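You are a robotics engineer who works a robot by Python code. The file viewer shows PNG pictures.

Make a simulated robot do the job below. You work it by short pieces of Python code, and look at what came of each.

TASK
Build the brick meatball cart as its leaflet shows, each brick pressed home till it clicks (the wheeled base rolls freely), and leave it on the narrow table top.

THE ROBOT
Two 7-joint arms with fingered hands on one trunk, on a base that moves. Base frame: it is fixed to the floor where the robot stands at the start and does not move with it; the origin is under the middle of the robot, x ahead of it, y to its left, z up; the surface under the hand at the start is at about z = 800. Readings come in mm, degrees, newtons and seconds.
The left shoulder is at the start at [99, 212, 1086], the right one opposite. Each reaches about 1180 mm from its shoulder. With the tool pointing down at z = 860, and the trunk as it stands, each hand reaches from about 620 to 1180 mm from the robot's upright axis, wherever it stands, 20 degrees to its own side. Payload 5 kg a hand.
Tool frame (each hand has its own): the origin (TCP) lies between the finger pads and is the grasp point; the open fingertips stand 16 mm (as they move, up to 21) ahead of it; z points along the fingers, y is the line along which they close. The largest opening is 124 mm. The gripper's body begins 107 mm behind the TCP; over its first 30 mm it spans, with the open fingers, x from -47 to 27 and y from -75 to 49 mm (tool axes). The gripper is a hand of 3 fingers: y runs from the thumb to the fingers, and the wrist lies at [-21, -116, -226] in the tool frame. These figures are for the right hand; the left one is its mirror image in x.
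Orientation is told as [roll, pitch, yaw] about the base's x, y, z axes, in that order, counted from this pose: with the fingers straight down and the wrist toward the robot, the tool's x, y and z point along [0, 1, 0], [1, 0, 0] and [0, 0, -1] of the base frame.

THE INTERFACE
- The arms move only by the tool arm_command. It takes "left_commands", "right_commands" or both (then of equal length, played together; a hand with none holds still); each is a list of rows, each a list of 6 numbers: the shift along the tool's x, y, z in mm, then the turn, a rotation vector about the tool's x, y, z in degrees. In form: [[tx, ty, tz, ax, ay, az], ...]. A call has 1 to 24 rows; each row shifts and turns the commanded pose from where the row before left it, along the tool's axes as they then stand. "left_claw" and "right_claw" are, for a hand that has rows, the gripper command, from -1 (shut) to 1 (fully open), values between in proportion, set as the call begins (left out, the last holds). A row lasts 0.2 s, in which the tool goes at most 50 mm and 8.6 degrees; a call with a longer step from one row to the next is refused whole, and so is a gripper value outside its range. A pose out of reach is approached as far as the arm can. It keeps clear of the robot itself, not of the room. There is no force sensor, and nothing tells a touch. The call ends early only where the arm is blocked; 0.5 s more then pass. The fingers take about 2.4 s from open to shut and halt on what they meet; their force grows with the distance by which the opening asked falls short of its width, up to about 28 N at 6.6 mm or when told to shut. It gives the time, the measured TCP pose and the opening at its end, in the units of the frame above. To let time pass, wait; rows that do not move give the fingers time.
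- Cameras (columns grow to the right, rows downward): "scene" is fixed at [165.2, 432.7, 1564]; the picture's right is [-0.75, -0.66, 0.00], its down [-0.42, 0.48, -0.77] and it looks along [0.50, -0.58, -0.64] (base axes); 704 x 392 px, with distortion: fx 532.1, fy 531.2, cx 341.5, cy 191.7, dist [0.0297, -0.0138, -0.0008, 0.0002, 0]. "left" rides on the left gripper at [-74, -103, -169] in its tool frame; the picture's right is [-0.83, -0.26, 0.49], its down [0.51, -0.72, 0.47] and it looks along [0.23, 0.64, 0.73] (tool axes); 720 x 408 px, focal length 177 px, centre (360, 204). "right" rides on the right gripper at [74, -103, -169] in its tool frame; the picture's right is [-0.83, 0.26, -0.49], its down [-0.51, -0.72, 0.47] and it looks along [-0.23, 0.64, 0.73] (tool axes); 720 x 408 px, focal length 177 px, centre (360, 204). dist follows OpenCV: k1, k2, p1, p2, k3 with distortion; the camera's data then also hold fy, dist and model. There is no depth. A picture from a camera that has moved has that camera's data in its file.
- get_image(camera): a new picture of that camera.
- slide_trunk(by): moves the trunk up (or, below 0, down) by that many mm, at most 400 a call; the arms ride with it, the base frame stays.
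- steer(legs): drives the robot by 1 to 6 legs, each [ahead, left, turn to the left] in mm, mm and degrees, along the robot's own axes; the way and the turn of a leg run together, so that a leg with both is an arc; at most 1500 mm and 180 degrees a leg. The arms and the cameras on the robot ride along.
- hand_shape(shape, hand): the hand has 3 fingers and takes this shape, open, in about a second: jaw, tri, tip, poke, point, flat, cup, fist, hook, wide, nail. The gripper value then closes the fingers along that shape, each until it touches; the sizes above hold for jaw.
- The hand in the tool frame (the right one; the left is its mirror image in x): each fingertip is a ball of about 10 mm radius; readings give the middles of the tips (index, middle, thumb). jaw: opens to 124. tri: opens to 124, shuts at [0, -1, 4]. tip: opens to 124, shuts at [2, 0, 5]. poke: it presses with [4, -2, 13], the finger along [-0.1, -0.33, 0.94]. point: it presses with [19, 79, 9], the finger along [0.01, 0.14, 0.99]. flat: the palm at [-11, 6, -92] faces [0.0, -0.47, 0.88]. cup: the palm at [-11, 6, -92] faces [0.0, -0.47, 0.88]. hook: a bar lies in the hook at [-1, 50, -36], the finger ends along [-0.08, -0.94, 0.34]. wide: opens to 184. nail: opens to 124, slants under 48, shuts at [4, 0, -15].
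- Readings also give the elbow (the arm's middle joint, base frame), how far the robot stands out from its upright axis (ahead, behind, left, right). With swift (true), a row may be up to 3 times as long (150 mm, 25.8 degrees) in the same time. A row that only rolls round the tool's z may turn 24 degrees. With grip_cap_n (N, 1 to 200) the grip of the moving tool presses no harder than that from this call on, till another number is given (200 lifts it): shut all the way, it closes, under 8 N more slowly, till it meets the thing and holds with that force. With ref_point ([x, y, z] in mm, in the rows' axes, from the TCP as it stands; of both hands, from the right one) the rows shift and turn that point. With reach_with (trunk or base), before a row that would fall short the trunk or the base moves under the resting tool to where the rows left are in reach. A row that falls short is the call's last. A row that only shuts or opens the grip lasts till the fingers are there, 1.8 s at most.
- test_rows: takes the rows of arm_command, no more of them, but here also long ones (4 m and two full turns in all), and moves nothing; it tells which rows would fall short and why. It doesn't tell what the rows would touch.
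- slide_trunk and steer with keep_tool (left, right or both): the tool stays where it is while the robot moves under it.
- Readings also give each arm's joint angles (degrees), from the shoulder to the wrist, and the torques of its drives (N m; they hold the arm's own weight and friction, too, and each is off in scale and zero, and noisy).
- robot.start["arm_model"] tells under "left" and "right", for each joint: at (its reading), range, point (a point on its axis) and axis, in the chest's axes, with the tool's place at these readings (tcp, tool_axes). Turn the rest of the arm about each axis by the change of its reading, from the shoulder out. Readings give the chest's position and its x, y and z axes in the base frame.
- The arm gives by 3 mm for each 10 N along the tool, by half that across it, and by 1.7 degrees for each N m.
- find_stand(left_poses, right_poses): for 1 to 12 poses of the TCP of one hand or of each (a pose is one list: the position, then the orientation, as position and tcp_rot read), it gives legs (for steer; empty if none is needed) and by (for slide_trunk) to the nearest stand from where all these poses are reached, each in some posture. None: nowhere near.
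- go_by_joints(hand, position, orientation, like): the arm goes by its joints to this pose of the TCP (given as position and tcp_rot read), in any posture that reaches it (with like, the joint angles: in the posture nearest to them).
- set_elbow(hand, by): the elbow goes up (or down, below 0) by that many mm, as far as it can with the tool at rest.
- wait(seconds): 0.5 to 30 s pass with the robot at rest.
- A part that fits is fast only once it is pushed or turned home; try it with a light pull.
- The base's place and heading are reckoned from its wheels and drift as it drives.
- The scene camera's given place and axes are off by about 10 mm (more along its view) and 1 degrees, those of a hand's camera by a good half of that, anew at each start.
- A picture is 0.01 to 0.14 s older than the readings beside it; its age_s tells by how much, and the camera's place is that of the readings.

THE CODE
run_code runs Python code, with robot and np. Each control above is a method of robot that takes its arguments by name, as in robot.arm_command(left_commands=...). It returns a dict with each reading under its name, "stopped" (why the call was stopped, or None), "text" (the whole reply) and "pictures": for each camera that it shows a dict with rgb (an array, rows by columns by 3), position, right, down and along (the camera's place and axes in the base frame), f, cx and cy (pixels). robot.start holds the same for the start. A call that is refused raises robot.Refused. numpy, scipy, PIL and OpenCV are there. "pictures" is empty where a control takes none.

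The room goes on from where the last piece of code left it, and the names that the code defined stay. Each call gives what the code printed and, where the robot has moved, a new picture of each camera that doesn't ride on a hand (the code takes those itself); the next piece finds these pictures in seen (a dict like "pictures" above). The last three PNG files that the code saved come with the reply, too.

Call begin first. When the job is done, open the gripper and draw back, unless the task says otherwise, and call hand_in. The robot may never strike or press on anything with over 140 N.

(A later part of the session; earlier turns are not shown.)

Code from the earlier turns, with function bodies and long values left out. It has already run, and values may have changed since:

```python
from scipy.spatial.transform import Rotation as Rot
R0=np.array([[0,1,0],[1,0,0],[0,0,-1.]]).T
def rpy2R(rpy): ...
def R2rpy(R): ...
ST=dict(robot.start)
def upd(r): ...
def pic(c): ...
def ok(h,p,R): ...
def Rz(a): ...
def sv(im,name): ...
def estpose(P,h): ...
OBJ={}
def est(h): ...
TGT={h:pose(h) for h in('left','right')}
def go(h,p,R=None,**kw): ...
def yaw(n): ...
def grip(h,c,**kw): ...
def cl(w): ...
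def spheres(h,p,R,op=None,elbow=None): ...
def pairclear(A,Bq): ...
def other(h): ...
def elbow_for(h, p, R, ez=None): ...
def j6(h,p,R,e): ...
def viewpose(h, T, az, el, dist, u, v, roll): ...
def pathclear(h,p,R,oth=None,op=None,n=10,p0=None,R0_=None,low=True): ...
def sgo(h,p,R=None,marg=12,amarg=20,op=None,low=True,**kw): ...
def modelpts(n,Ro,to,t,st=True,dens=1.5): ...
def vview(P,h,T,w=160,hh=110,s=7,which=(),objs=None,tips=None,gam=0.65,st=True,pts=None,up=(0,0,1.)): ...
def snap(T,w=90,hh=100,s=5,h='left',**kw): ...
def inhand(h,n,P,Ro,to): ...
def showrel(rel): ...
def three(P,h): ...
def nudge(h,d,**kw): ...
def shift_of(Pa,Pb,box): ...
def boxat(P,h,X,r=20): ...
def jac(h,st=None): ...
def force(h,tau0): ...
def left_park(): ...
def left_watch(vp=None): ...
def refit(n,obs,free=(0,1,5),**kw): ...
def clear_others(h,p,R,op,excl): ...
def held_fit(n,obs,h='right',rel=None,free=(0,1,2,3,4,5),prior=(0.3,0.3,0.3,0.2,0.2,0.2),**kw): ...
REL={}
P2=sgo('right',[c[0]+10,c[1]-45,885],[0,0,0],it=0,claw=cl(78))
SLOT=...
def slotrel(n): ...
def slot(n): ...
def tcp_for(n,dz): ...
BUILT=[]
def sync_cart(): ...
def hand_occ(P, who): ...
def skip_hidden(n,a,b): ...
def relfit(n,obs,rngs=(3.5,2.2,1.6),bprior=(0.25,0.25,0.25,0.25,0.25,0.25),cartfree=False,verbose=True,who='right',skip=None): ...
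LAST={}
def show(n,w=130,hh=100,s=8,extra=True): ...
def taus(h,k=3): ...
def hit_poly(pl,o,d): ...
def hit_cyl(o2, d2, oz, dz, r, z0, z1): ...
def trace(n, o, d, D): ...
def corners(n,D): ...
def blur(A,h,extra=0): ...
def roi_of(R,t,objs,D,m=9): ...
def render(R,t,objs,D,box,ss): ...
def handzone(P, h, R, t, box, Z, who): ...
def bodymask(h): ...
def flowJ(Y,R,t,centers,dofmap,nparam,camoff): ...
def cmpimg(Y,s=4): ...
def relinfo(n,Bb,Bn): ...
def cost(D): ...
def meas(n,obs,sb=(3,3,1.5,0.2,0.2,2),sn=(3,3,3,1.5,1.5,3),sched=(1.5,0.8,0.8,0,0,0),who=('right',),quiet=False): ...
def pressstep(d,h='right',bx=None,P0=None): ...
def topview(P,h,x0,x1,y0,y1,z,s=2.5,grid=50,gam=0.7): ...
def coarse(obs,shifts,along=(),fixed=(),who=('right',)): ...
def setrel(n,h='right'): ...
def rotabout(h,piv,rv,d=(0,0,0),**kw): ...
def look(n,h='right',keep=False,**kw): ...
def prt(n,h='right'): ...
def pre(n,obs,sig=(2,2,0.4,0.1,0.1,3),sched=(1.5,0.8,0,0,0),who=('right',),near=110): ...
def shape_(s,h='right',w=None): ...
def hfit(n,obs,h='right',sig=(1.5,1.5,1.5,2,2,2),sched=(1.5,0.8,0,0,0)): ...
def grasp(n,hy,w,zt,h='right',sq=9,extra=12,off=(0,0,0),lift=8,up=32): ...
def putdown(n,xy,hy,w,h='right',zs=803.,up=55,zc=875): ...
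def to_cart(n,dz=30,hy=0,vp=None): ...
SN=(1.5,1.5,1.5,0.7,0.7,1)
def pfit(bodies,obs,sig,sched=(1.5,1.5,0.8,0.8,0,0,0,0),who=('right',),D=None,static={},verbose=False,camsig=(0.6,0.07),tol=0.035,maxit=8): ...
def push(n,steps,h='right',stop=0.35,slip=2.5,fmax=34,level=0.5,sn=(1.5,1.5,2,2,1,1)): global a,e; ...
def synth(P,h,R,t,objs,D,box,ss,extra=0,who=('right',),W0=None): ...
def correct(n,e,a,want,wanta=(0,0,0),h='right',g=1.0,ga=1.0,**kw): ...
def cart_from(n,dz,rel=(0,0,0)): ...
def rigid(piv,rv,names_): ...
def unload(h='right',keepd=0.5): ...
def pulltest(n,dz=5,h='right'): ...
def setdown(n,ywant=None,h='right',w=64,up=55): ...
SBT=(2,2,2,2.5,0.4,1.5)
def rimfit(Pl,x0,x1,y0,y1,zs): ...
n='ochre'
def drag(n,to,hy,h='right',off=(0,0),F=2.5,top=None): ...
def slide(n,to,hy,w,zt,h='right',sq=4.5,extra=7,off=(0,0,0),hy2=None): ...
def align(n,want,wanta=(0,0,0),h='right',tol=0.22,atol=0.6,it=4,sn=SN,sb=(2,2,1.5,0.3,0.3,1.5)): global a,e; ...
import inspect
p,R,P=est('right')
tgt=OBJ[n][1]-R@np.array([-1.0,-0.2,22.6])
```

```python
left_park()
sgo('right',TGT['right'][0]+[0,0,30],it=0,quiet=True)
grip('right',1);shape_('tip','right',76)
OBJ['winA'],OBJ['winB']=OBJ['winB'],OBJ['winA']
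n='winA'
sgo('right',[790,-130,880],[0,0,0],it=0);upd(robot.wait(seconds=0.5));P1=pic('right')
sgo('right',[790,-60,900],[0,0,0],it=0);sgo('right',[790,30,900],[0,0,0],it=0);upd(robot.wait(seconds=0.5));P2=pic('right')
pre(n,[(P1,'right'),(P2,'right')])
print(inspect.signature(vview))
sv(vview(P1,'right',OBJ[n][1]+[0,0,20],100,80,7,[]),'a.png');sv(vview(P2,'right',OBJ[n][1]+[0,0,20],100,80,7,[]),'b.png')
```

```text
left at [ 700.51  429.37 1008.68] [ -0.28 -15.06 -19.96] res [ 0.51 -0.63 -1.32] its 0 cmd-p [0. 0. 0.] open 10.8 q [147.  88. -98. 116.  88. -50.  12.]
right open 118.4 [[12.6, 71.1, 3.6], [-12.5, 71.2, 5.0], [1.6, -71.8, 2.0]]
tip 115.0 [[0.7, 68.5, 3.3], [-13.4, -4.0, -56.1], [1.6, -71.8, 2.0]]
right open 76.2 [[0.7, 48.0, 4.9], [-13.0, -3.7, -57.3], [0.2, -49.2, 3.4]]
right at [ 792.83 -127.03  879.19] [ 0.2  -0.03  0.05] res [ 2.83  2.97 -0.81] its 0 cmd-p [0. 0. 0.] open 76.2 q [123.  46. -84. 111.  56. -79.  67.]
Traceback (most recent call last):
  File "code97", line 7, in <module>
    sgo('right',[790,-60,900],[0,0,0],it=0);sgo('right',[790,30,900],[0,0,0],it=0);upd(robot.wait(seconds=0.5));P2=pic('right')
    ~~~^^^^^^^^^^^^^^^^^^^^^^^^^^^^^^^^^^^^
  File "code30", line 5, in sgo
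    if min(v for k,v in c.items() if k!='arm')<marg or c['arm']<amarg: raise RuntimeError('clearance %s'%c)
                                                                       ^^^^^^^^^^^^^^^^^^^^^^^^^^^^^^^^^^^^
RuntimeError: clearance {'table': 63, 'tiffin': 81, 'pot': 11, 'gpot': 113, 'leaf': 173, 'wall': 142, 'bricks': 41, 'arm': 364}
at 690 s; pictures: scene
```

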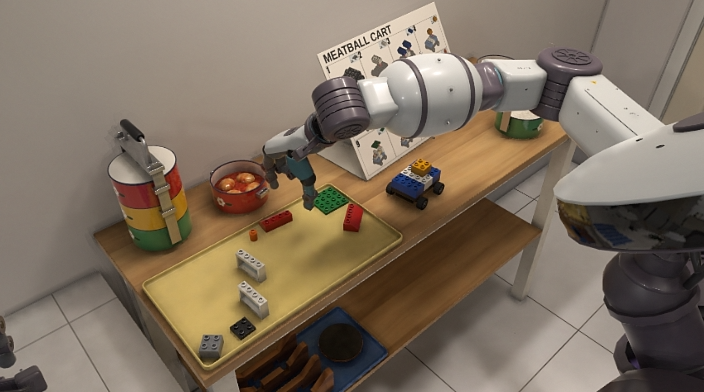

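```python
sgo('right',[755,-130,890],[0,0,0],it=0);sgo('right',[750,26,895],[0,0,0],it=0);upd(robot.wait(seconds=0.5));P2=pic('right')
pre(n,[(P1,'right'),(P2,'right')])
sv(vview(P1,'right',OBJ[n][1]+[0,0,20],100,80,7,[]),'a.png');sv(vview(P2,'right',OBJ[n][1]+[0,0,20],100,80,7,[]),'b.png');sv(vview(P1,'right',OBJ['winB'][1]+[0,0,20],100,80,7,[]),'c.png')
```

```text
right at [ 757.5  -127.8   890.77] [ 0.2  -0.02  0.06] res [2.5  2.2  0.77] its 0 cmd-p [0. 0. 0.] open 76.3 q [124.  48. -83. 116.  57. -81.  69.]
right at [747.73  26.69 890.97] [ 0.18 -0.02  0.06] res [-2.27  0.69 -4.03] its 0 cmd-p [0. 0. 0.] open 76.3 q [124.  30. -84. 112.  54. -89.  80.]
winA [747.28  27.37 803.11] [-0.01 -0.01  0.46] [0.52, 0.51]
at 694 s; pictures: scene, a.png, b.png, c.png
```

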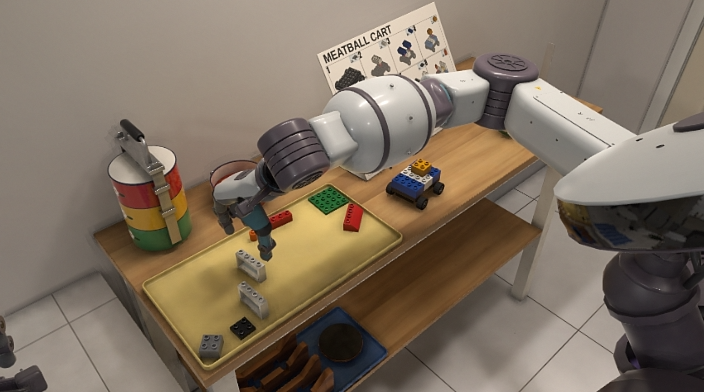

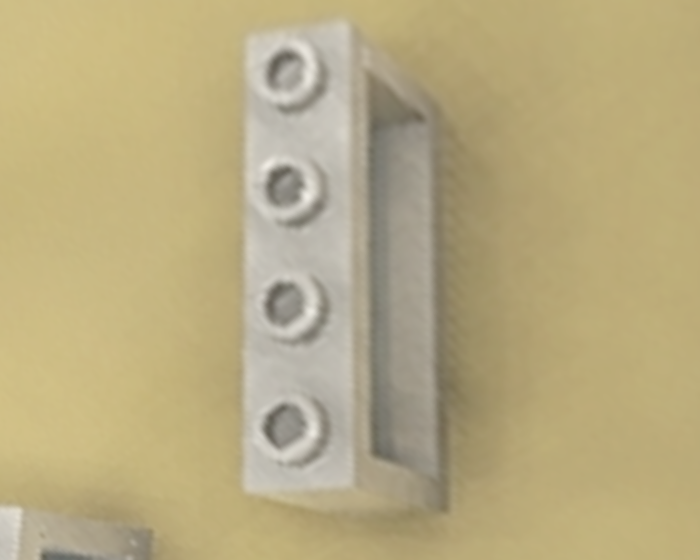

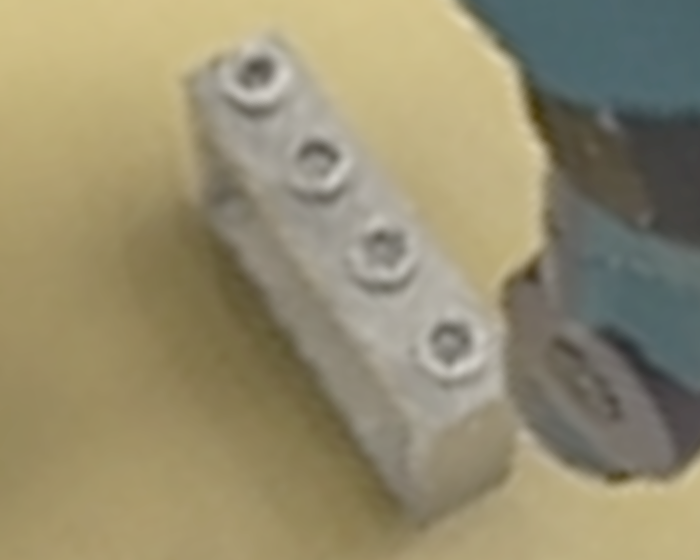

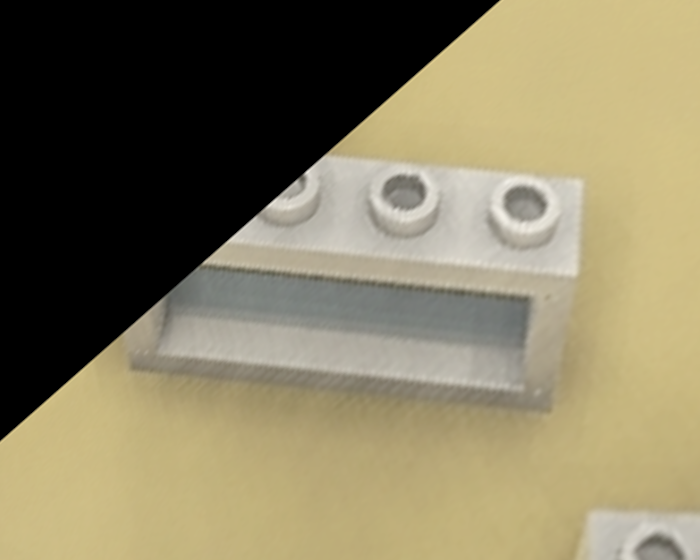

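```python
P=grasp(n,yaw(n),64,25,sq=8,up=40)
sv(vview(P,'right',OBJ[n][1]+[0,0,20],100,80,7,[n]),'a.png')
```

```text
right at [746.63  26.97 827.95] [ 0.22 -0.34  0.36] res [-0.65 -0.4  -0.16] its 3 cmd-p [-0.58  0.92  0.77] open 76.3 q [120.  31. -87. 112.  48. -86.  82.]
right open 65.3 [[-0.2, 41.8, 4.8], [-12.6, -4.3, -56.4], [-0.4, -44.6, 4.4]]
right open 57.7 [[-0.2, 39.0, 4.3], [-13.0, -4.5, -65.4], [0.2, -40.2, 4.4]]
   in hand: t [ 0.25  0.47 24.94] rot [-0.18  0.35  0.13]
winA [745.12  29.76 810.8 ] [ 4.46 -1.35  0.98] [0.59]
   in hand: t [ 2.67 -0.32 25.17] rot [ 4.31 -0.9   0.62]
open 58.2
at 706 s; pictures: scene, a.png
```

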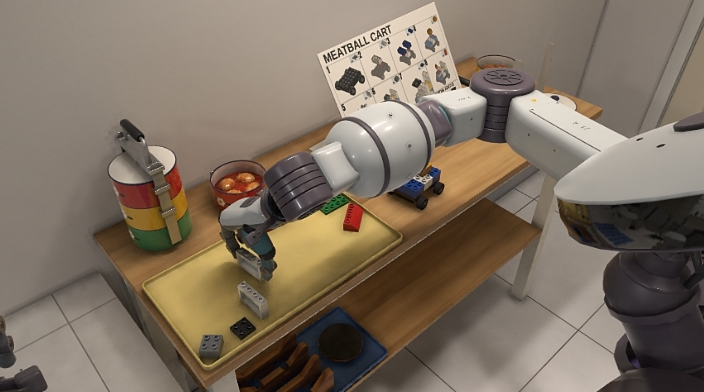

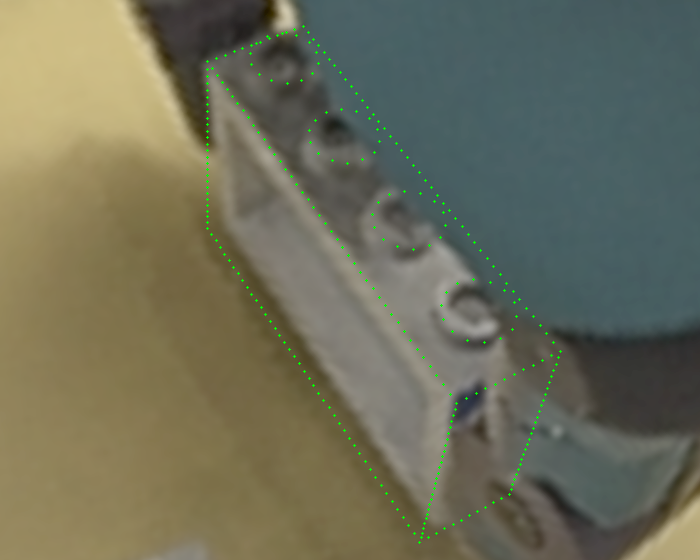

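```python
nudge('right',[0,0,65],step=15)
grip('left',1);shape_('tip','left',10)
VP=viewpose('left',(654,-375,868),103,18,190,535,195,20)
to_cart(n,dz=32)
e,a=look(n,'right',sn=(2,2,2,4,3,3),sb=(3,4,1,0.2,0.2,2),sched=(2.5,1.5,0.8,0,0));prt(n)
sv(vview(LAST['left'],'left',OBJ[n][1],110,130,6,[n,'base']+BUILT),'a.png');sv(vview(LAST['right'],'right',OBJ[n][1],110,130,6,[n,'base']+BUILT),'b.png')
```

```text
left open 117.5 [[-12.5, 71.7, 5.5], [11.7, 71.5, 4.7], [-0.4, -72.7, 2.2]]
tip 116.8 [[-0.2, 70.1, 4.0], [13.1, -4.0, -55.6], [-0.4, -72.7, 2.2]]
left open 9.2 [[-3.4, 12.8, 4.9], [12.6, -5.5, -57.2], [-0.1, -15.5, 3.9]]
target [ 655.16 -410.93  907.18] [-4.25  0.9  -0.1 ]
Traceback (most recent call last):
  File "code100", line 4, in <module>
    to_cart(n,dz=32)
    ~~~~~~~^^^^^^^^^
  File "code66", line 12, in to_cart
    OBJ.pop(n,None);left_watch(vp)
                    ~~~~~~~~~~^^^^
  File "code41", line 13, in left_watch
    return sgo('left',*vp,it=0)
  File "code30", line 5, in sgo
    if min(v for k,v in c.items() if k!='arm')<marg or c['arm']<amarg: raise RuntimeError('clearance %s'%c)
                                                                       ^^^^^^^^^^^^^^^^^^^^^^^^^^^^^^^^^^^^
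RuntimeError: clearance {'table': 65, 'tiffin': 199, 'pot': 131, 'gpot': 407, 'leaf': 5, 'wall': 159, 'bricks': 62, 'arm': 107}
at 729 s; pictures: scene
```

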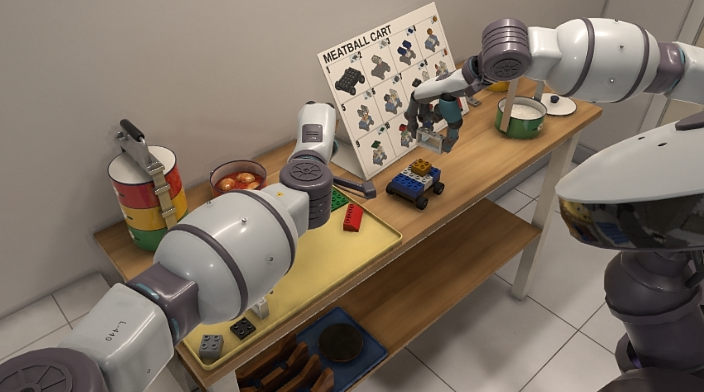

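```python
VP=viewpose('left',(654,-365,868),103,18,195,535,195,20)
sgo('left',*VP,it=0)
p,R=tcp_for(n,32);go('right',p,[0,0,R2rpy(R)[2]],step=10,it=1,quiet=True)
e,a=look(n,'right',sn=(2,2,2,4,3,3),sb=(3,4,1,0.2,0.2,2),sched=(2.5,1.5,0.8,0,0));prt(n)
def show2(n,w=110,hh=130,s=6,dz=0):
    sv(vview(LAST['left'],'left',OBJ[n][1]+[0,0,dz],w,hh,s,[n,'base']+BUILT),'a.png');sv(vview(LAST['right'],'right',OBJ[n][1]+[0,0,dz],w,hh,s,[n,'base']+BUILT),'b.png')
show2(n)
```

```text
left at [ 802.07 -282.07  897.36] [ -4.64 -48.84 -44.66] res [-0.47 -1.16  3.97] its 0 cmd-p [0. 0. 0.] open 9.0 q [118.  20. -96. 101. -12. -33.  99.]
winA off [-0.47 -1.64 33.35] rot [-0.5   0.24 -0.24] sd [0.12 0.13 0.08] | cart [ 654.1  -369.98  798.82] [ -0.09  -0.01 -89.47] cost [0.62, 0.48]
      F [-3.3 -0.8  2.1] defl [-0.3 -0.7  0.9] op 57.9 inhand [-0.3 -0.7 24.7] [-0.4  0.5  0.4]
at 731 s; pictures: scene, a.png, b.png
```

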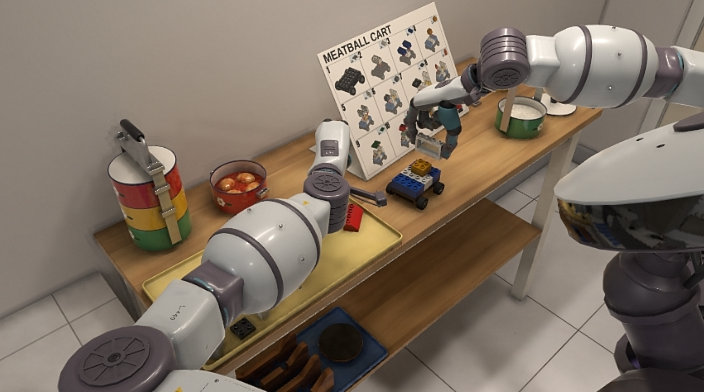

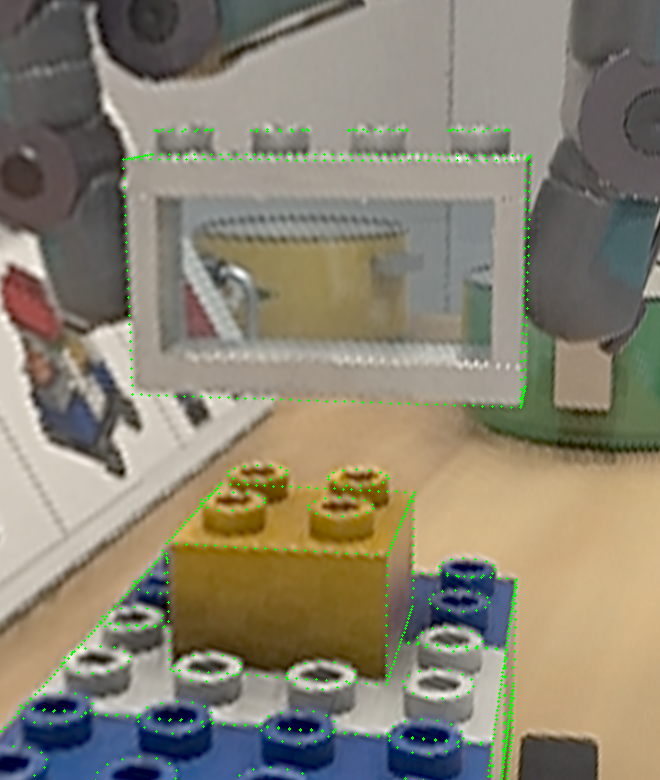

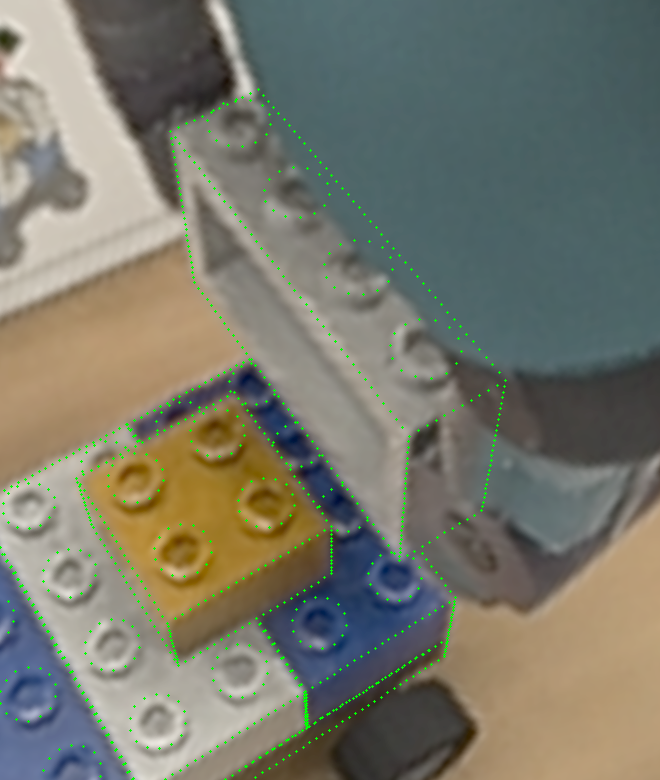

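```python
def holdpose(roll=-60,dy=3,dz=11):
    Rb,tb=OBJ['blueB'];R=Rz(yaw('blueB'))@rpy2R([roll,0,0]);c=tb+Rb@np.array([0,dy,dz])
    return c-R@np.array([-0.3,-1.0,4.5]),R
HP=holdpose();print(HP[0],R2rpy(HP[1]),ok('left',*HP))
pre_p=HP[0]+[0,55,45]
print(pathclear('left',pre_p,HP[1],op=80))
print(clear_others('left',HP[0],HP[1],80,['base','blueB','white']))
print(pairclear(spheres('left',HP[0],HP[1],80),spheres('right',TGT['right'][0]-[0,0,33],TGT['right'][1],60)))
```

```text
[ 654.81 -330.92  843.8 ] [-60.     0.     0.53] True
{'table': 45, 'tiffin': 213, 'pot': 141, 'gpot': 390, 'leaf': 15, 'wall': 156, 'bricks': 32, 'arm': 90}
{'table': 15.7, 'tiffin': 319.1, 'pot': 180.2, 'gpot': 335.5, 'leaf': 42.1, 'wall': 257.3, 'bricks': 31.3}
40.517865264069414
at 731 s; pictures: scene
```

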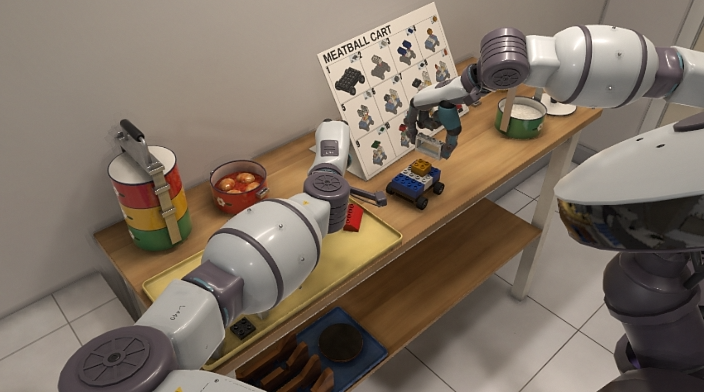

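```python
sgo('left',TGT['left'][0]+[-50,35,10],it=0,quiet=True)
sgo('left',pre_p+[0,10,0],HP[1],op=80,it=0,claw=cl(80));print(ST['left_elbow'])
go('left',HP[0]+[0,28,16],HP[1],it=2,step=12)
e,a=look(n,'right',sn=(1,1,1,1,1,1),sb=(2,2,1,0.2,0.2,1),sched=(1.5,0.8,0,0));prt(n)
show2(n,170,170,4,-30)
```

```text
left at [ 655.47 -266.68  890.11] [-60.15   0.22   0.58] res [ 0.67 -0.76  1.31] its 0 cmd-p [0. 0. 0.] open 80.1 q [106.  25. -82. 119.  21. -53. 130.]
[523.0, 380.8, 931.7]
left at [ 654.67 -302.05  859.33] [-60.09   0.03   0.54] res [-0.13  0.86 -0.47] its 2 cmd-p [-0.52  2.61 -1.85] open 80.1 q [103.  20. -83. 116.  16. -53. 130.]
winA off [-0.29 -1.76 33.67] rot [-0.79 -0.09 -0.03] sd [0.19 0.16 0.18] | cart [ 654.11 -370.46  799.3 ] [ -0.1   -0.04 -89.59] cost [0.56, 0.72]
      F [-2.6 -0.4  1.9] defl [-0.4 -0.5  1.4] op 58.0 inhand [-0.5 -0.6 24.2] [-0.7  0.2  0.5]
at 737 s; pictures: scene, a.png, b.png
```

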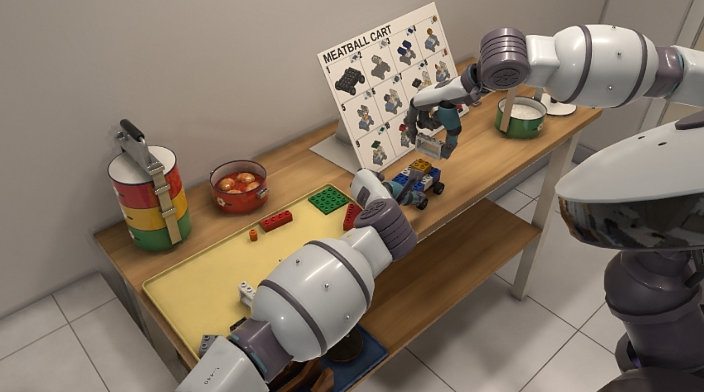

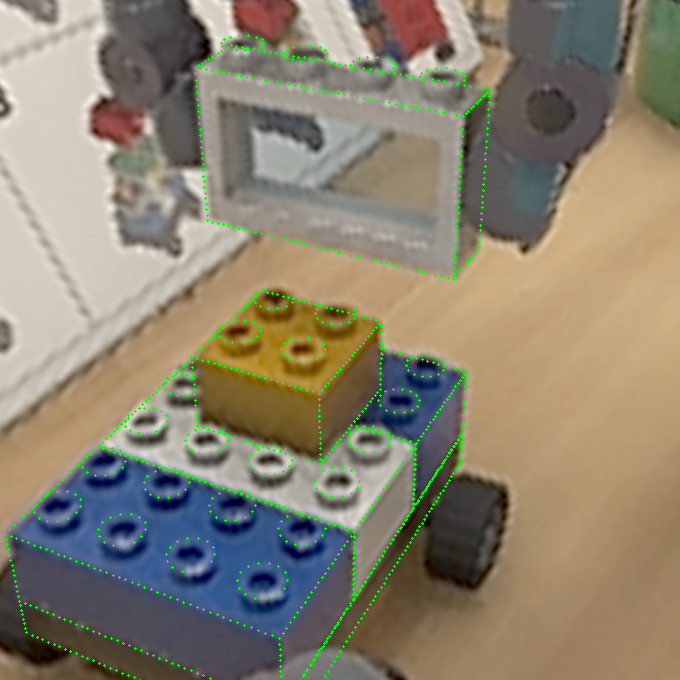

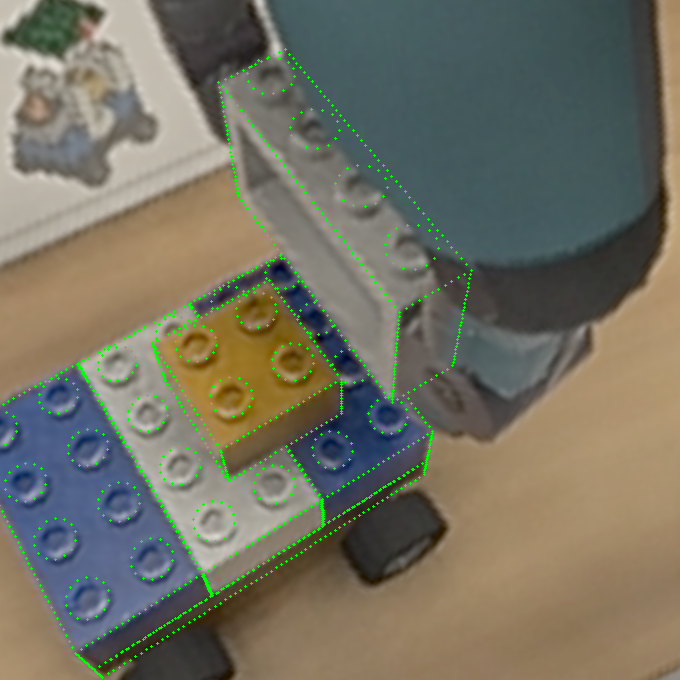

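```python
HP=holdpose()
go('left',*HP,it=2,step=6)
grip('left',cl(66));grip('left',cl(57))
e,a=look(n,'right',sn=(1,1,1,1,1,1),sb=(2,2,1,1,1,2),sched=(1.5,0.8,0,0));prt(n)
show2(n,170,170,4,-30)
```

```text
left at [ 654.1  -330.99  844.95] [-60.09   0.02   0.49] res [-0.81  0.39  0.68] its 2 cmd-p [-1.17  1.5  -1.12] open 80.1 q [102.  17. -84. 112.  14. -53. 131.]
left open 65.5 [[0.2, 42.2, 5.5], [12.5, -4.4, -55.2], [-0.6, -43.9, 4.1]]
left open 58.5 [[0.3, 39.3, 4.5], [12.2, -3.8, -71.0], [-0.3, -39.5, 3.7]]
winA off [-0.39 -2.31 33.53] rot [-1.35 -0.16  0.76] sd [0.19 0.17 0.17] | cart [ 654.46 -370.    799.46] [ -0.09   0.18 -89.69] cost [0.73, 0.74]
      F [-3.7 -1.2  2.7] defl [-0.5 -0.7  1.2] op 58.1 inhand [-0.7 -0.4 24.6] [-1.   0.1  1.1]
at 743 s; pictures: scene, a.png, b.png
```

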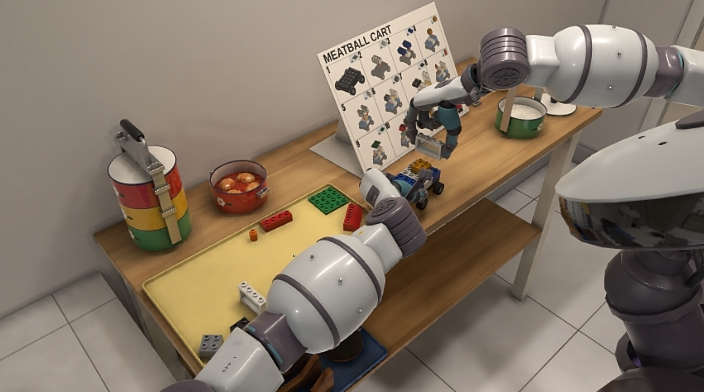

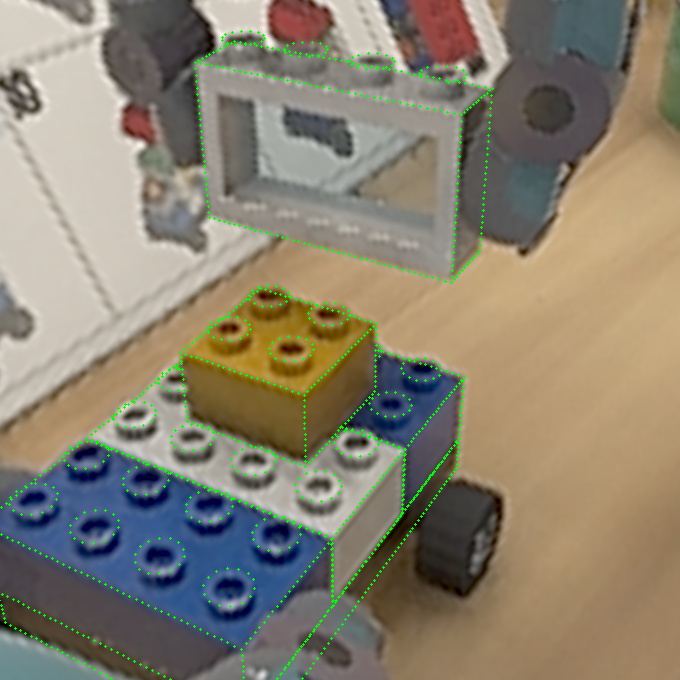

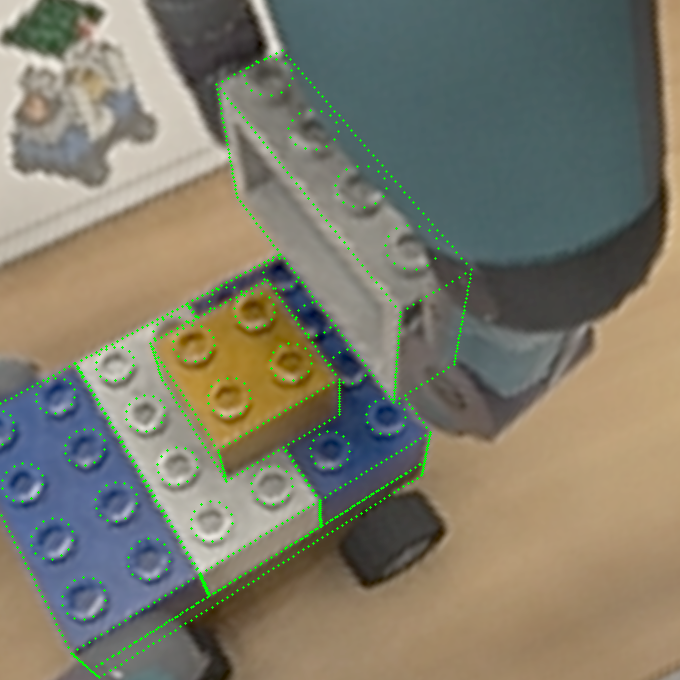

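```python
print(SN,SBT)
REL0=(R0.T@Rot.from_euler('xyz',[-0.4,0.5,0.4],degrees=True).as_matrix(),np.array([-0.3,-0.7,24.7]))
REL[n]=REL0
SNW=(0.6,0.6,0.6,0.3,0.3,0.3);SBH=(1.5,1.5,1,0.5,0.5,1)
e,a=look(n,'right',sn=SNW,sb=SBH,sched=(0.8,0,0),who=('right','left'));prt(n)
correct(n,e,a,(0.1,-1.3,10),step=6);REL[n]=REL0
e,a=look(n,'right',sn=SNW,sb=SBH,sched=(0.8,0,0),who=('right','left'));prt(n);show2(n,110,110,6,5)
```

```text
(1.5, 1.5, 1.5, 0.7, 0.7, 1) (2, 2, 2, 2.5, 0.4, 1.5)
winA off [-0.62 -2.29 33.44] rot [-0.95  0.27  0.41] sd [0.17 0.16 0.16] | cart [ 654.48 -369.77  799.41] [ -0.05   0.24 -89.67] cost [0.61, 0.59]
      F [-3.7 -1.2  2.7] defl [-0.5 -0.7  1.2] op 58.1 inhand [-0.6 -0.6 24.6] [-0.6  0.5  0.8]
winA off [ 0.28 -0.84 10.26] rot [ 0.4   0.13 -0.18] sd [0.18 0.17 0.17] | cart [ 654.48 -370.35  799.44] [ -0.03   0.04 -90.05] cost [0.62, 0.63]
      F [-1.2 -0.2  1.1] defl [-0.4 -1.   1.7] op 57.9 inhand [ 0.3 -0.7 24.6] [-0.3  0.5  0.3]
at 745 s; pictures: scene, a.png, b.png
```

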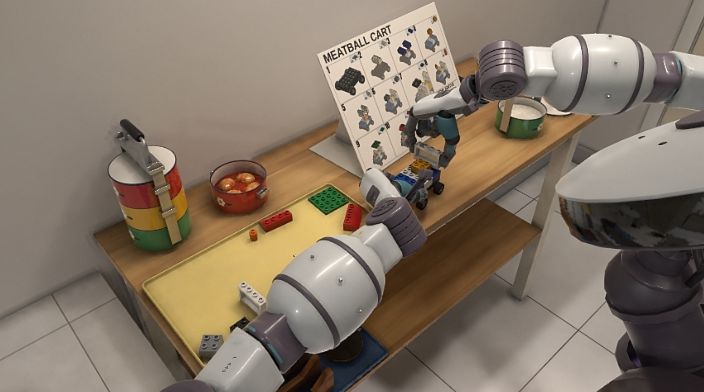

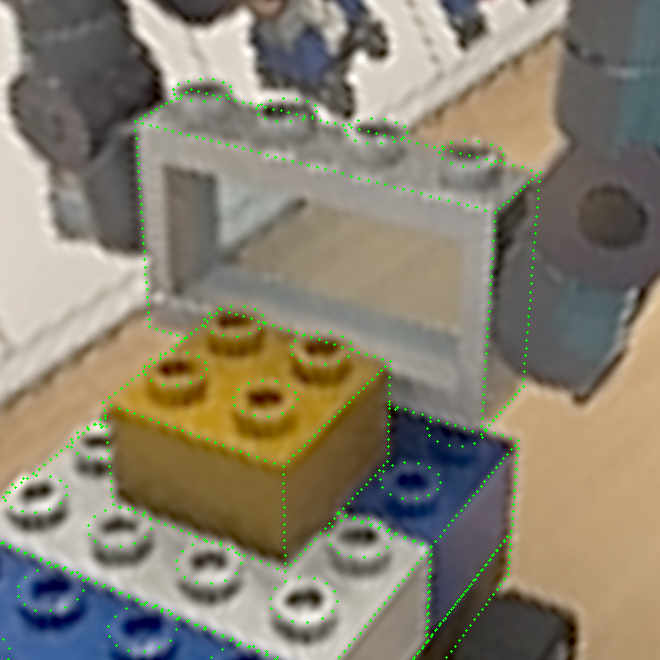

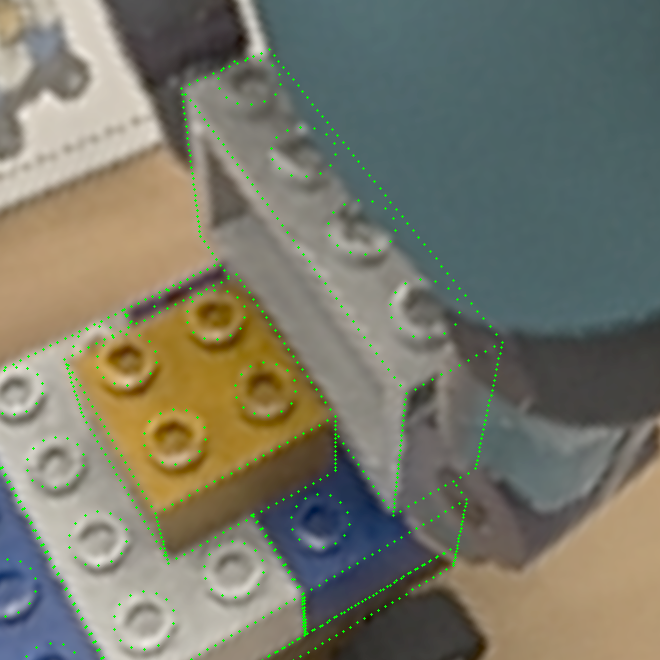

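```python
WHO=('right','left')
def look(n,h='right',keep=False,**kw):
    P=pic(h);Po=pic(other(h));p,R=estpose(P,h)
    if not keep: OBJ[n]=(R@REL[n][0],p+R@REL[n][1])
    e,a=meas(n,[(P,h),(Po,other(h))],who=kw.pop('who',WHO),**kw);setrel(n,h);return e,a
align(n,(0.1,-0.15,6),sn=(0.8,0.8,0.8,0.4,0.3,0.4),sb=SBH);tau0=taus('right');prt(n)
print(push(n,[1.5,1.2,1.2],level=0,sn=(0.8,0.8,1,0.7,0.4,0.4)));show2(n,110,110,6,5)
```

```text
winA off [0.55 0.47 6.66] rot [ 0.34  0.09 -0.33] sd [0.19 0.18 0.17] | cart [ 654.52 -369.72  799.45] [ -0.05   0.06 -89.77] cost [0.6, 0.63]
winA off [-0.91 -0.98  5.39] rot [ 0.02 -0.14 -0.06] sd [0.19 0.19 0.17] | cart [ 654.17 -369.68  799.32] [ -0.06   0.08 -89.69] cost [0.56, 0.62]
winA off [0.53 0.6  5.53] rot [ 0.17 -0.14 -0.11] sd [0.18 0.19 0.17] | cart [ 654.01 -369.88  799.23] [ -0.08   0.04 -89.72] cost [0.59, 0.66]
winA off [-0.05  0.51  6.11] rot [-0.27  0.25 -0.19] sd [0.18 0.18 0.16] | cart [ 653.82 -369.63  799.23] [ -0.07   0.12 -89.64] cost [0.61, 0.63]
      F [-0. -0. -0.] defl [-1.2  0.9  1. ] op 57.9 inhand [ 0.1 -0.8 24.8] [-0.3  0.6  0.2]
winA off [-0.41  0.44  5.02] rot [-0.53  0.31 -0.19] sd [0.19 0.19 0.17] | cart [ 654.2  -369.66  799.64] [ -0.06   0.1  -89.64] cost [0.61, 0.62]
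      F [-1.9 -1.4  0.7] defl [-0.9  1.2  2. ] op 57.9 inhand [-0.  -0.9 24.6] [-0.5  0.6  0.2]
winA off [-0.45  0.28  4.15] rot [-0.39  0.32  0.48] sd [0.2  0.21 0.18] | cart [ 654.19 -370.05  799.53] [ -0.05   0.03 -89.68] cost [0.59, 0.61]
      F [-2.  -0.2  1.8] defl [-1.   0.5  2. ] op 57.9 inhand [-0.3 -1.  24.3] [-0.5  0.6  0.8]
winA off [-0.11  0.32  3.42] rot [-1.62  0.13  0.26] sd [0.2  0.2  0.18] | cart [ 653.89 -369.48  800.06] [ -0.07   0.49 -89.39] cost [0.57, 0.65]
      F [-2.  -0.1  2.3] defl [-0.7  1.8  2.8] op 57.9 inhand [-0.9 -0.9 24.3] [-1.3  0.5  0.9]
more
at 749 s; pictures: scene, a.png, b.png
```

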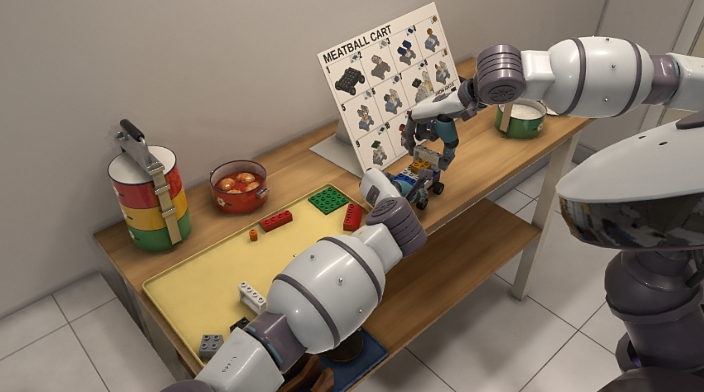

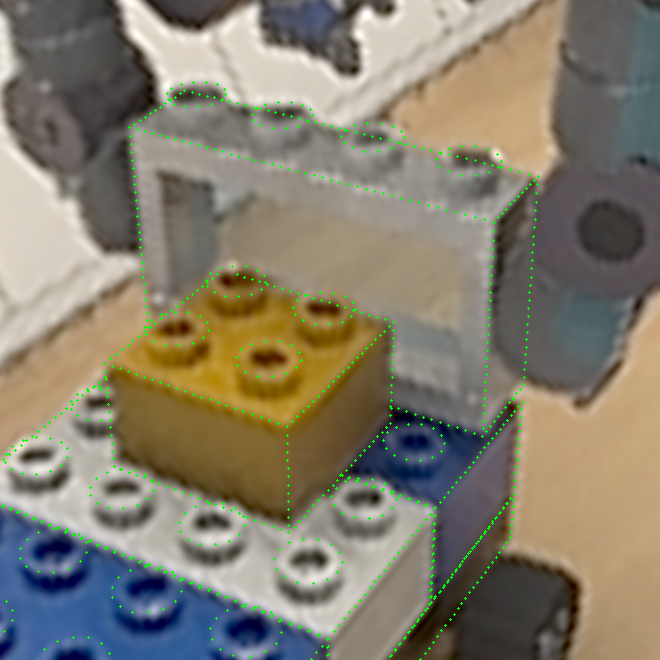

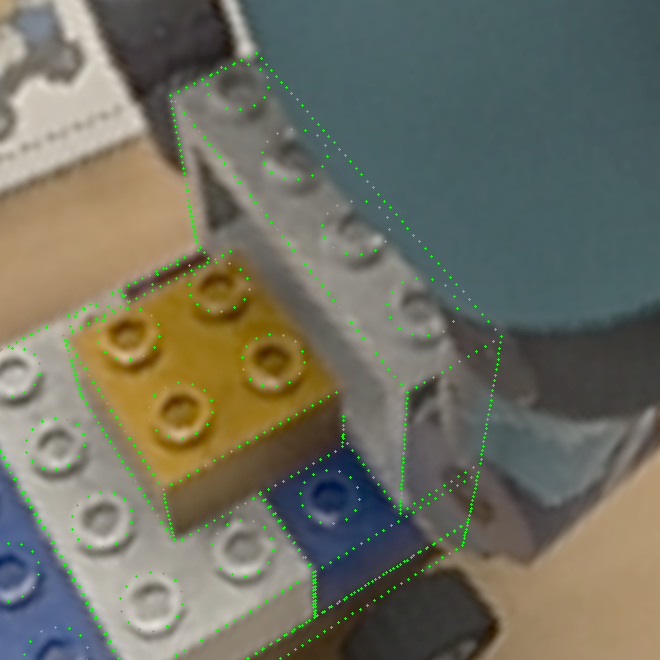

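```python
print(push(n,[2,2,2,1.5],level=0,fmax=16,sn=(0.8,0.8,1,0.7,0.4,0.4)));show2(n,110,110,6,5)
```

```text
winA off [-0.1   0.06  3.04] rot [-2.3   0.12  0.21] sd [0.2  0.19 0.18] | cart [ 654.05 -369.24  800.01] [ -0.06   0.65 -89.35] cost [0.62, 0.63]
      F [-1.5 -0.3  6.5] defl [-0.5  1.6  4. ] op 57.9 inhand [-1.2 -0.8 24.2] [-1.7  0.6  0.9]
winA off [-0.08 -0.21  2.85] rot [-1.78  0.08  0.17] sd [0.2  0.19 0.18] | cart [ 653.6  -369.07  799.27] [ -0.01   0.89 -89.39] cost [0.62, 0.61]
      F [-2.2  0.3  7.9] defl [-1.6  0.9  3.9] op 58.5 inhand [-0.8 -0.8 23.6] [-1.   0.6  0.9]
winA off [-0.11 -0.1   0.77] rot [-1.82 -0.04 -0.07] sd [0.22 0.2  0.19] | cart [ 653.49 -369.17  799.93] [ -0.03   0.85 -89.4 ] cost [0.58, 0.66]
      F [-3.  -0.1  9.2] defl [-1.4  0.7  5. ] op 57.8 inhand [-0.6 -1.  23.7] [-1.   0.4  0.6]
winA off [-0.13 -0.16  0.37] rot [-1.51 -0.22 -0.09] sd [0.21 0.19 0.19] | cart [ 653.69 -368.8   799.92] [ -0.03   0.91 -89.4 ] cost [0.58, 0.6]
      F [-1.9  0.2  9.3] defl [-0.6  1.4  5.2] op 58.2 inhand [-0.5 -1.2 23.1] [-0.7  0.2  0.5]
more
at 752 s; pictures: scene, a.png, b.png
```

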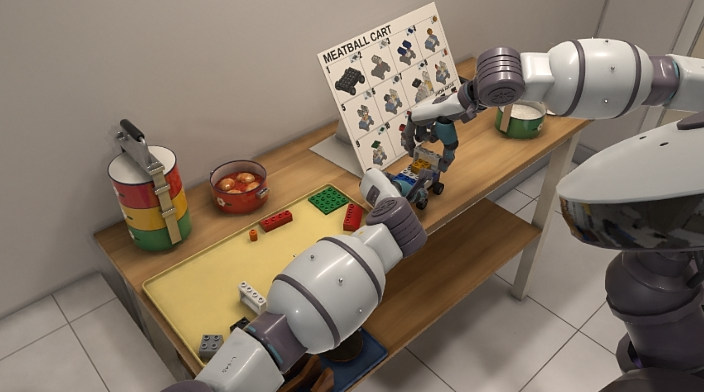

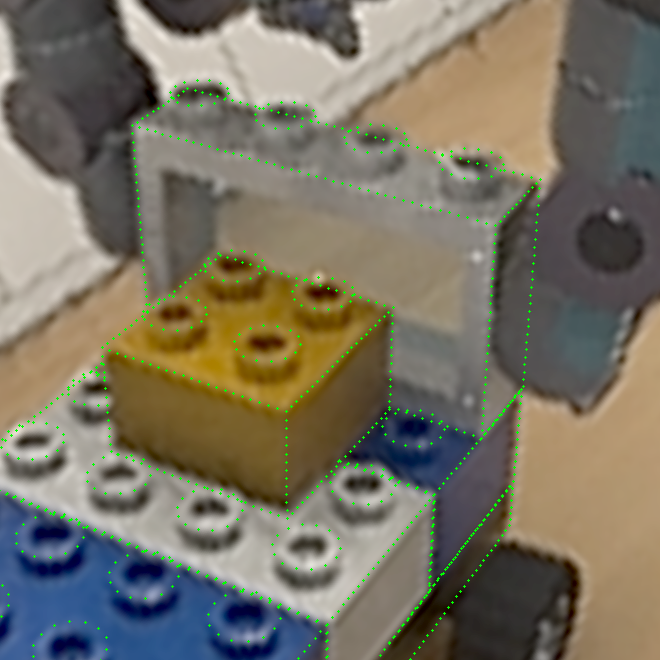

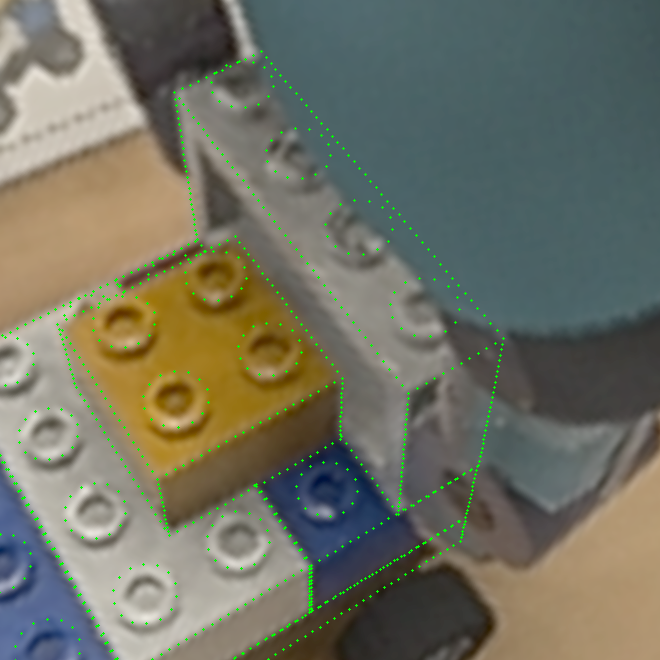

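```python
print(push(n,[2,2,1.5],level=0,fmax=17,stop=-1,sn=(0.8,0.8,1,0.7,0.4,0.4)));unload()
e,a=look(n,'right',keep=True,sn=(0.8,0.8,1,1,0.5,0.5),sb=(2,2,1.5,1.5,0.5,1.5),sched=(0.8,0,0));prt(n);show2(n,110,110,6,5)
```

```text
winA off [-0.08 -0.35  0.26] rot [-1.   -0.31 -0.01] sd [0.21 0.21 0.19] | cart [ 653.4  -368.4   799.85] [ -0.06   1.28 -89.35] cost [0.57, 0.63]
      F [-2.9  0.4 12.9] defl [-0.9  0.7  6. ] op 58.2 inhand [-0.3 -1.3 22.5] [0.2 0.2 0.7]
winA off [-0.19 -0.05  0.43] rot [-0.65 -0.31  0.  ] sd [0.21 0.21 0.19] | cart [ 653.41 -368.54  799.61] [ -0.04   1.22 -89.31] cost [0.59, 0.62]
      F [-1.8 -0.  13.2] defl [-1.   0.6  7.1] op 58.6 inhand [-0.1 -1.2 21.7] [0.5 0.2 0.7]
winA off [-0.14  0.02  0.3 ] rot [-0.38 -0.36 -0.  ] sd [0.21 0.21 0.19] | cart [ 653.25 -368.6   799.51] [ -0.09   1.11 -89.31] cost [0.59, 0.61]
      F [-1.7 -0.5 13.3] defl [-1.4  0.7  7.4] op 58.4 inhand [-0.1 -1.1 20.6] [0.7 0.2 0.7]
slip
winA off [-0.04 -0.05  0.21] rot [-0.33 -0.25  0.12] sd [0.22 0.22 0.19] | cart [ 653.81 -369.08  799.03] [ -0.08   0.42 -89.6 ] cost [0.56, 0.63]
      F [0.  0.3 2.2] defl [-0.6  0.9  0.9] op 57.9 inhand [-0.  -0.8 21.1] [0.  0.2 0.6]
at 755 s; pictures: scene, a.png, b.png
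```

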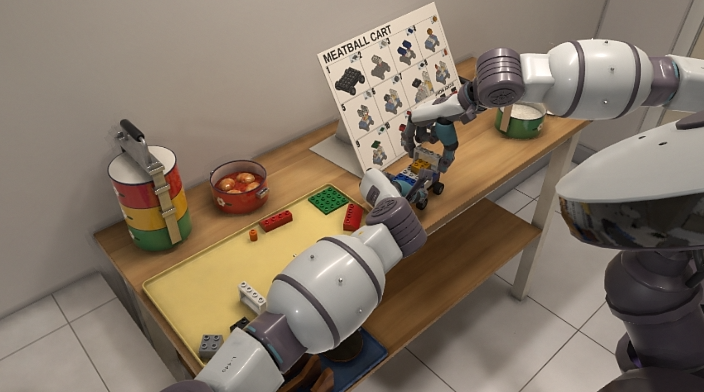

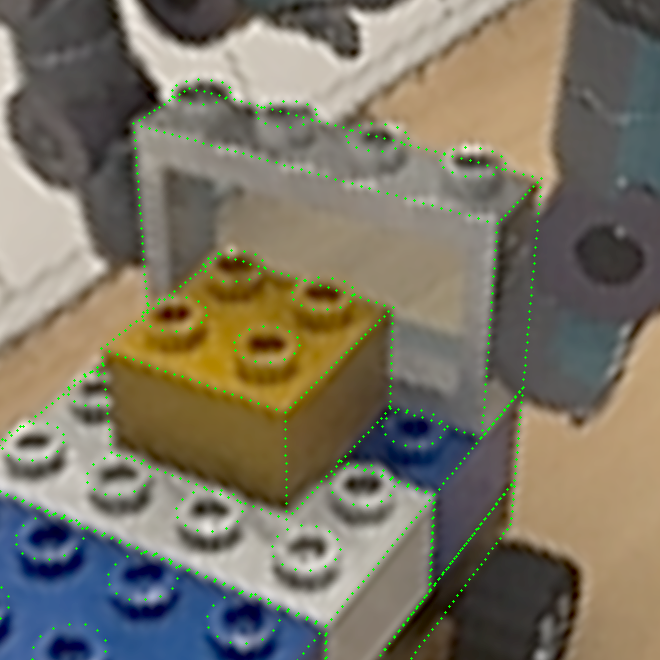

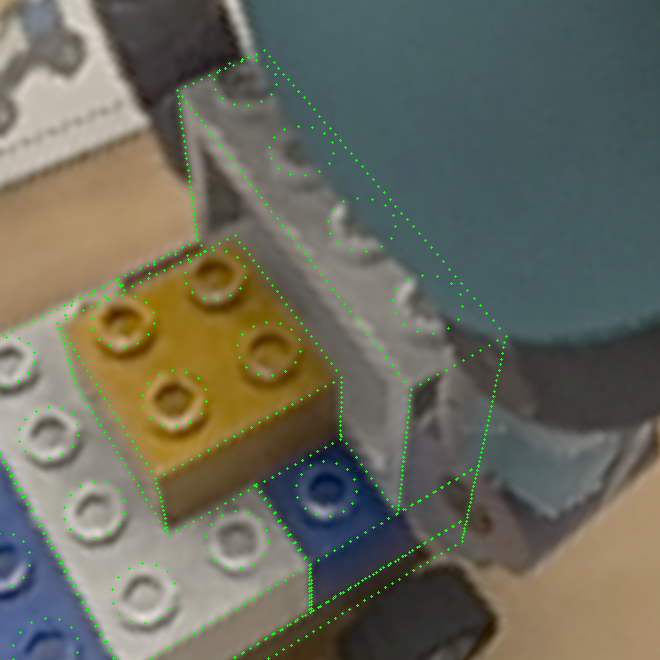

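```python
nudge('right',[0,0,3.5],step=3)
e,a=look(n,'right',keep=False,sn=(1,1,2,2,0.5,0.5),sb=(2,2,2,3,0.5,1.5),sched=(1.5,0.8,0,0));prt(n)
nudge('right',[0,0,-3.8],step=3)
grip('right',cl(66));grip('right',cl(80));nudge('right',[0,0,60],step=10)
def left_release():
    grip('left',cl(66));grip('left',cl(80));nudge('left',[0,30,18],step=8);nudge('left',[0,35,30],step=15)
def left_hold_to_watch(vp=None):
    vp=vp or VP
    sgo('left',vp[0]+[-50,35,10],vp[1],it=0,quiet=True,claw=cl(10),op=80);grip('left',cl(10))
    if ST['left_elbow'][2]<1050: upd(robot.set_elbow(hand='left',by=1100-ST['left_elbow'][2]))
    sgo('left',*vp,it=0)
left_release();left_hold_to_watch()
OBJ['base']=(Rz(yaw('base')),np.r_[OBJ['base'][1][:2],799.]);sync_cart();OBJ[n]=slot(n)
obs=[(pic('right'),'right'),(pic('left'),'left')];e,a=meas(n,obs,sn=(1.5,1.5,1.5,1,1,1),sb=(2,2,1,0.2,0.2,1.5),sched=(1.5,0.8,0,0));show2(n,110,110,6,5)
```

```text
winA off [0.09 0.22 0.13] rot [ 0.16 -0.34  0.33] sd [0.21 0.23 0.19] | cart [ 654.07 -370.53  798.87] [ -0.4   -0.8  -89.64] cost [0.6, 0.62]
      F [-0.5  0.7 -2.2] defl [-0.3  0.6 -1.2] op 58.0 inhand [ 0.1 -0.8 21.7] [-0.7  0.4  0.7]
right open 64.8 [[0.1, 42.1, 4.5], [-13.8, -4.4, -58.2], [-0.3, -43.6, 4.3]]
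right open 76.2 [[-0.6, 48.5, 4.8], [-13.2, -3.5, -57.7], [-0.2, -50.2, 4.1]]
left open 65.6 [[0.4, 43.0, 5.4], [12.7, -5.0, -57.3], [0.3, -43.8, 2.6]]
left open 77.1 [[0.6, 50.4, 5.4], [13.6, -4.4, -57.9], [0.7, -51.3, 2.9]]
left open 7.1 [[-3.4, 14.3, 6.2], [13.6, -4.4, -57.9], [0.1, -15.8, 4.2]]
left at [ 801.71 -283.37  893.46] [ -5.02 -48.55 -44.49] res [-0.83 -2.45  0.07] its 0 cmd-p [0. 0. 0.] open 7.1 q [ 128.   18. -108.  101.  -19.  -35.  117.]
winA off [ 0.11  0.07 -0.04] rot [ 0.16 -0.23  0.12] sd [0.08 0.17 0.06] | cart [ 653.82 -369.88  798.78] [ -0.05  -0.04 -89.92] cost [0.57, 0.45]
at 772 s; pictures: scene, a.png, b.png
```

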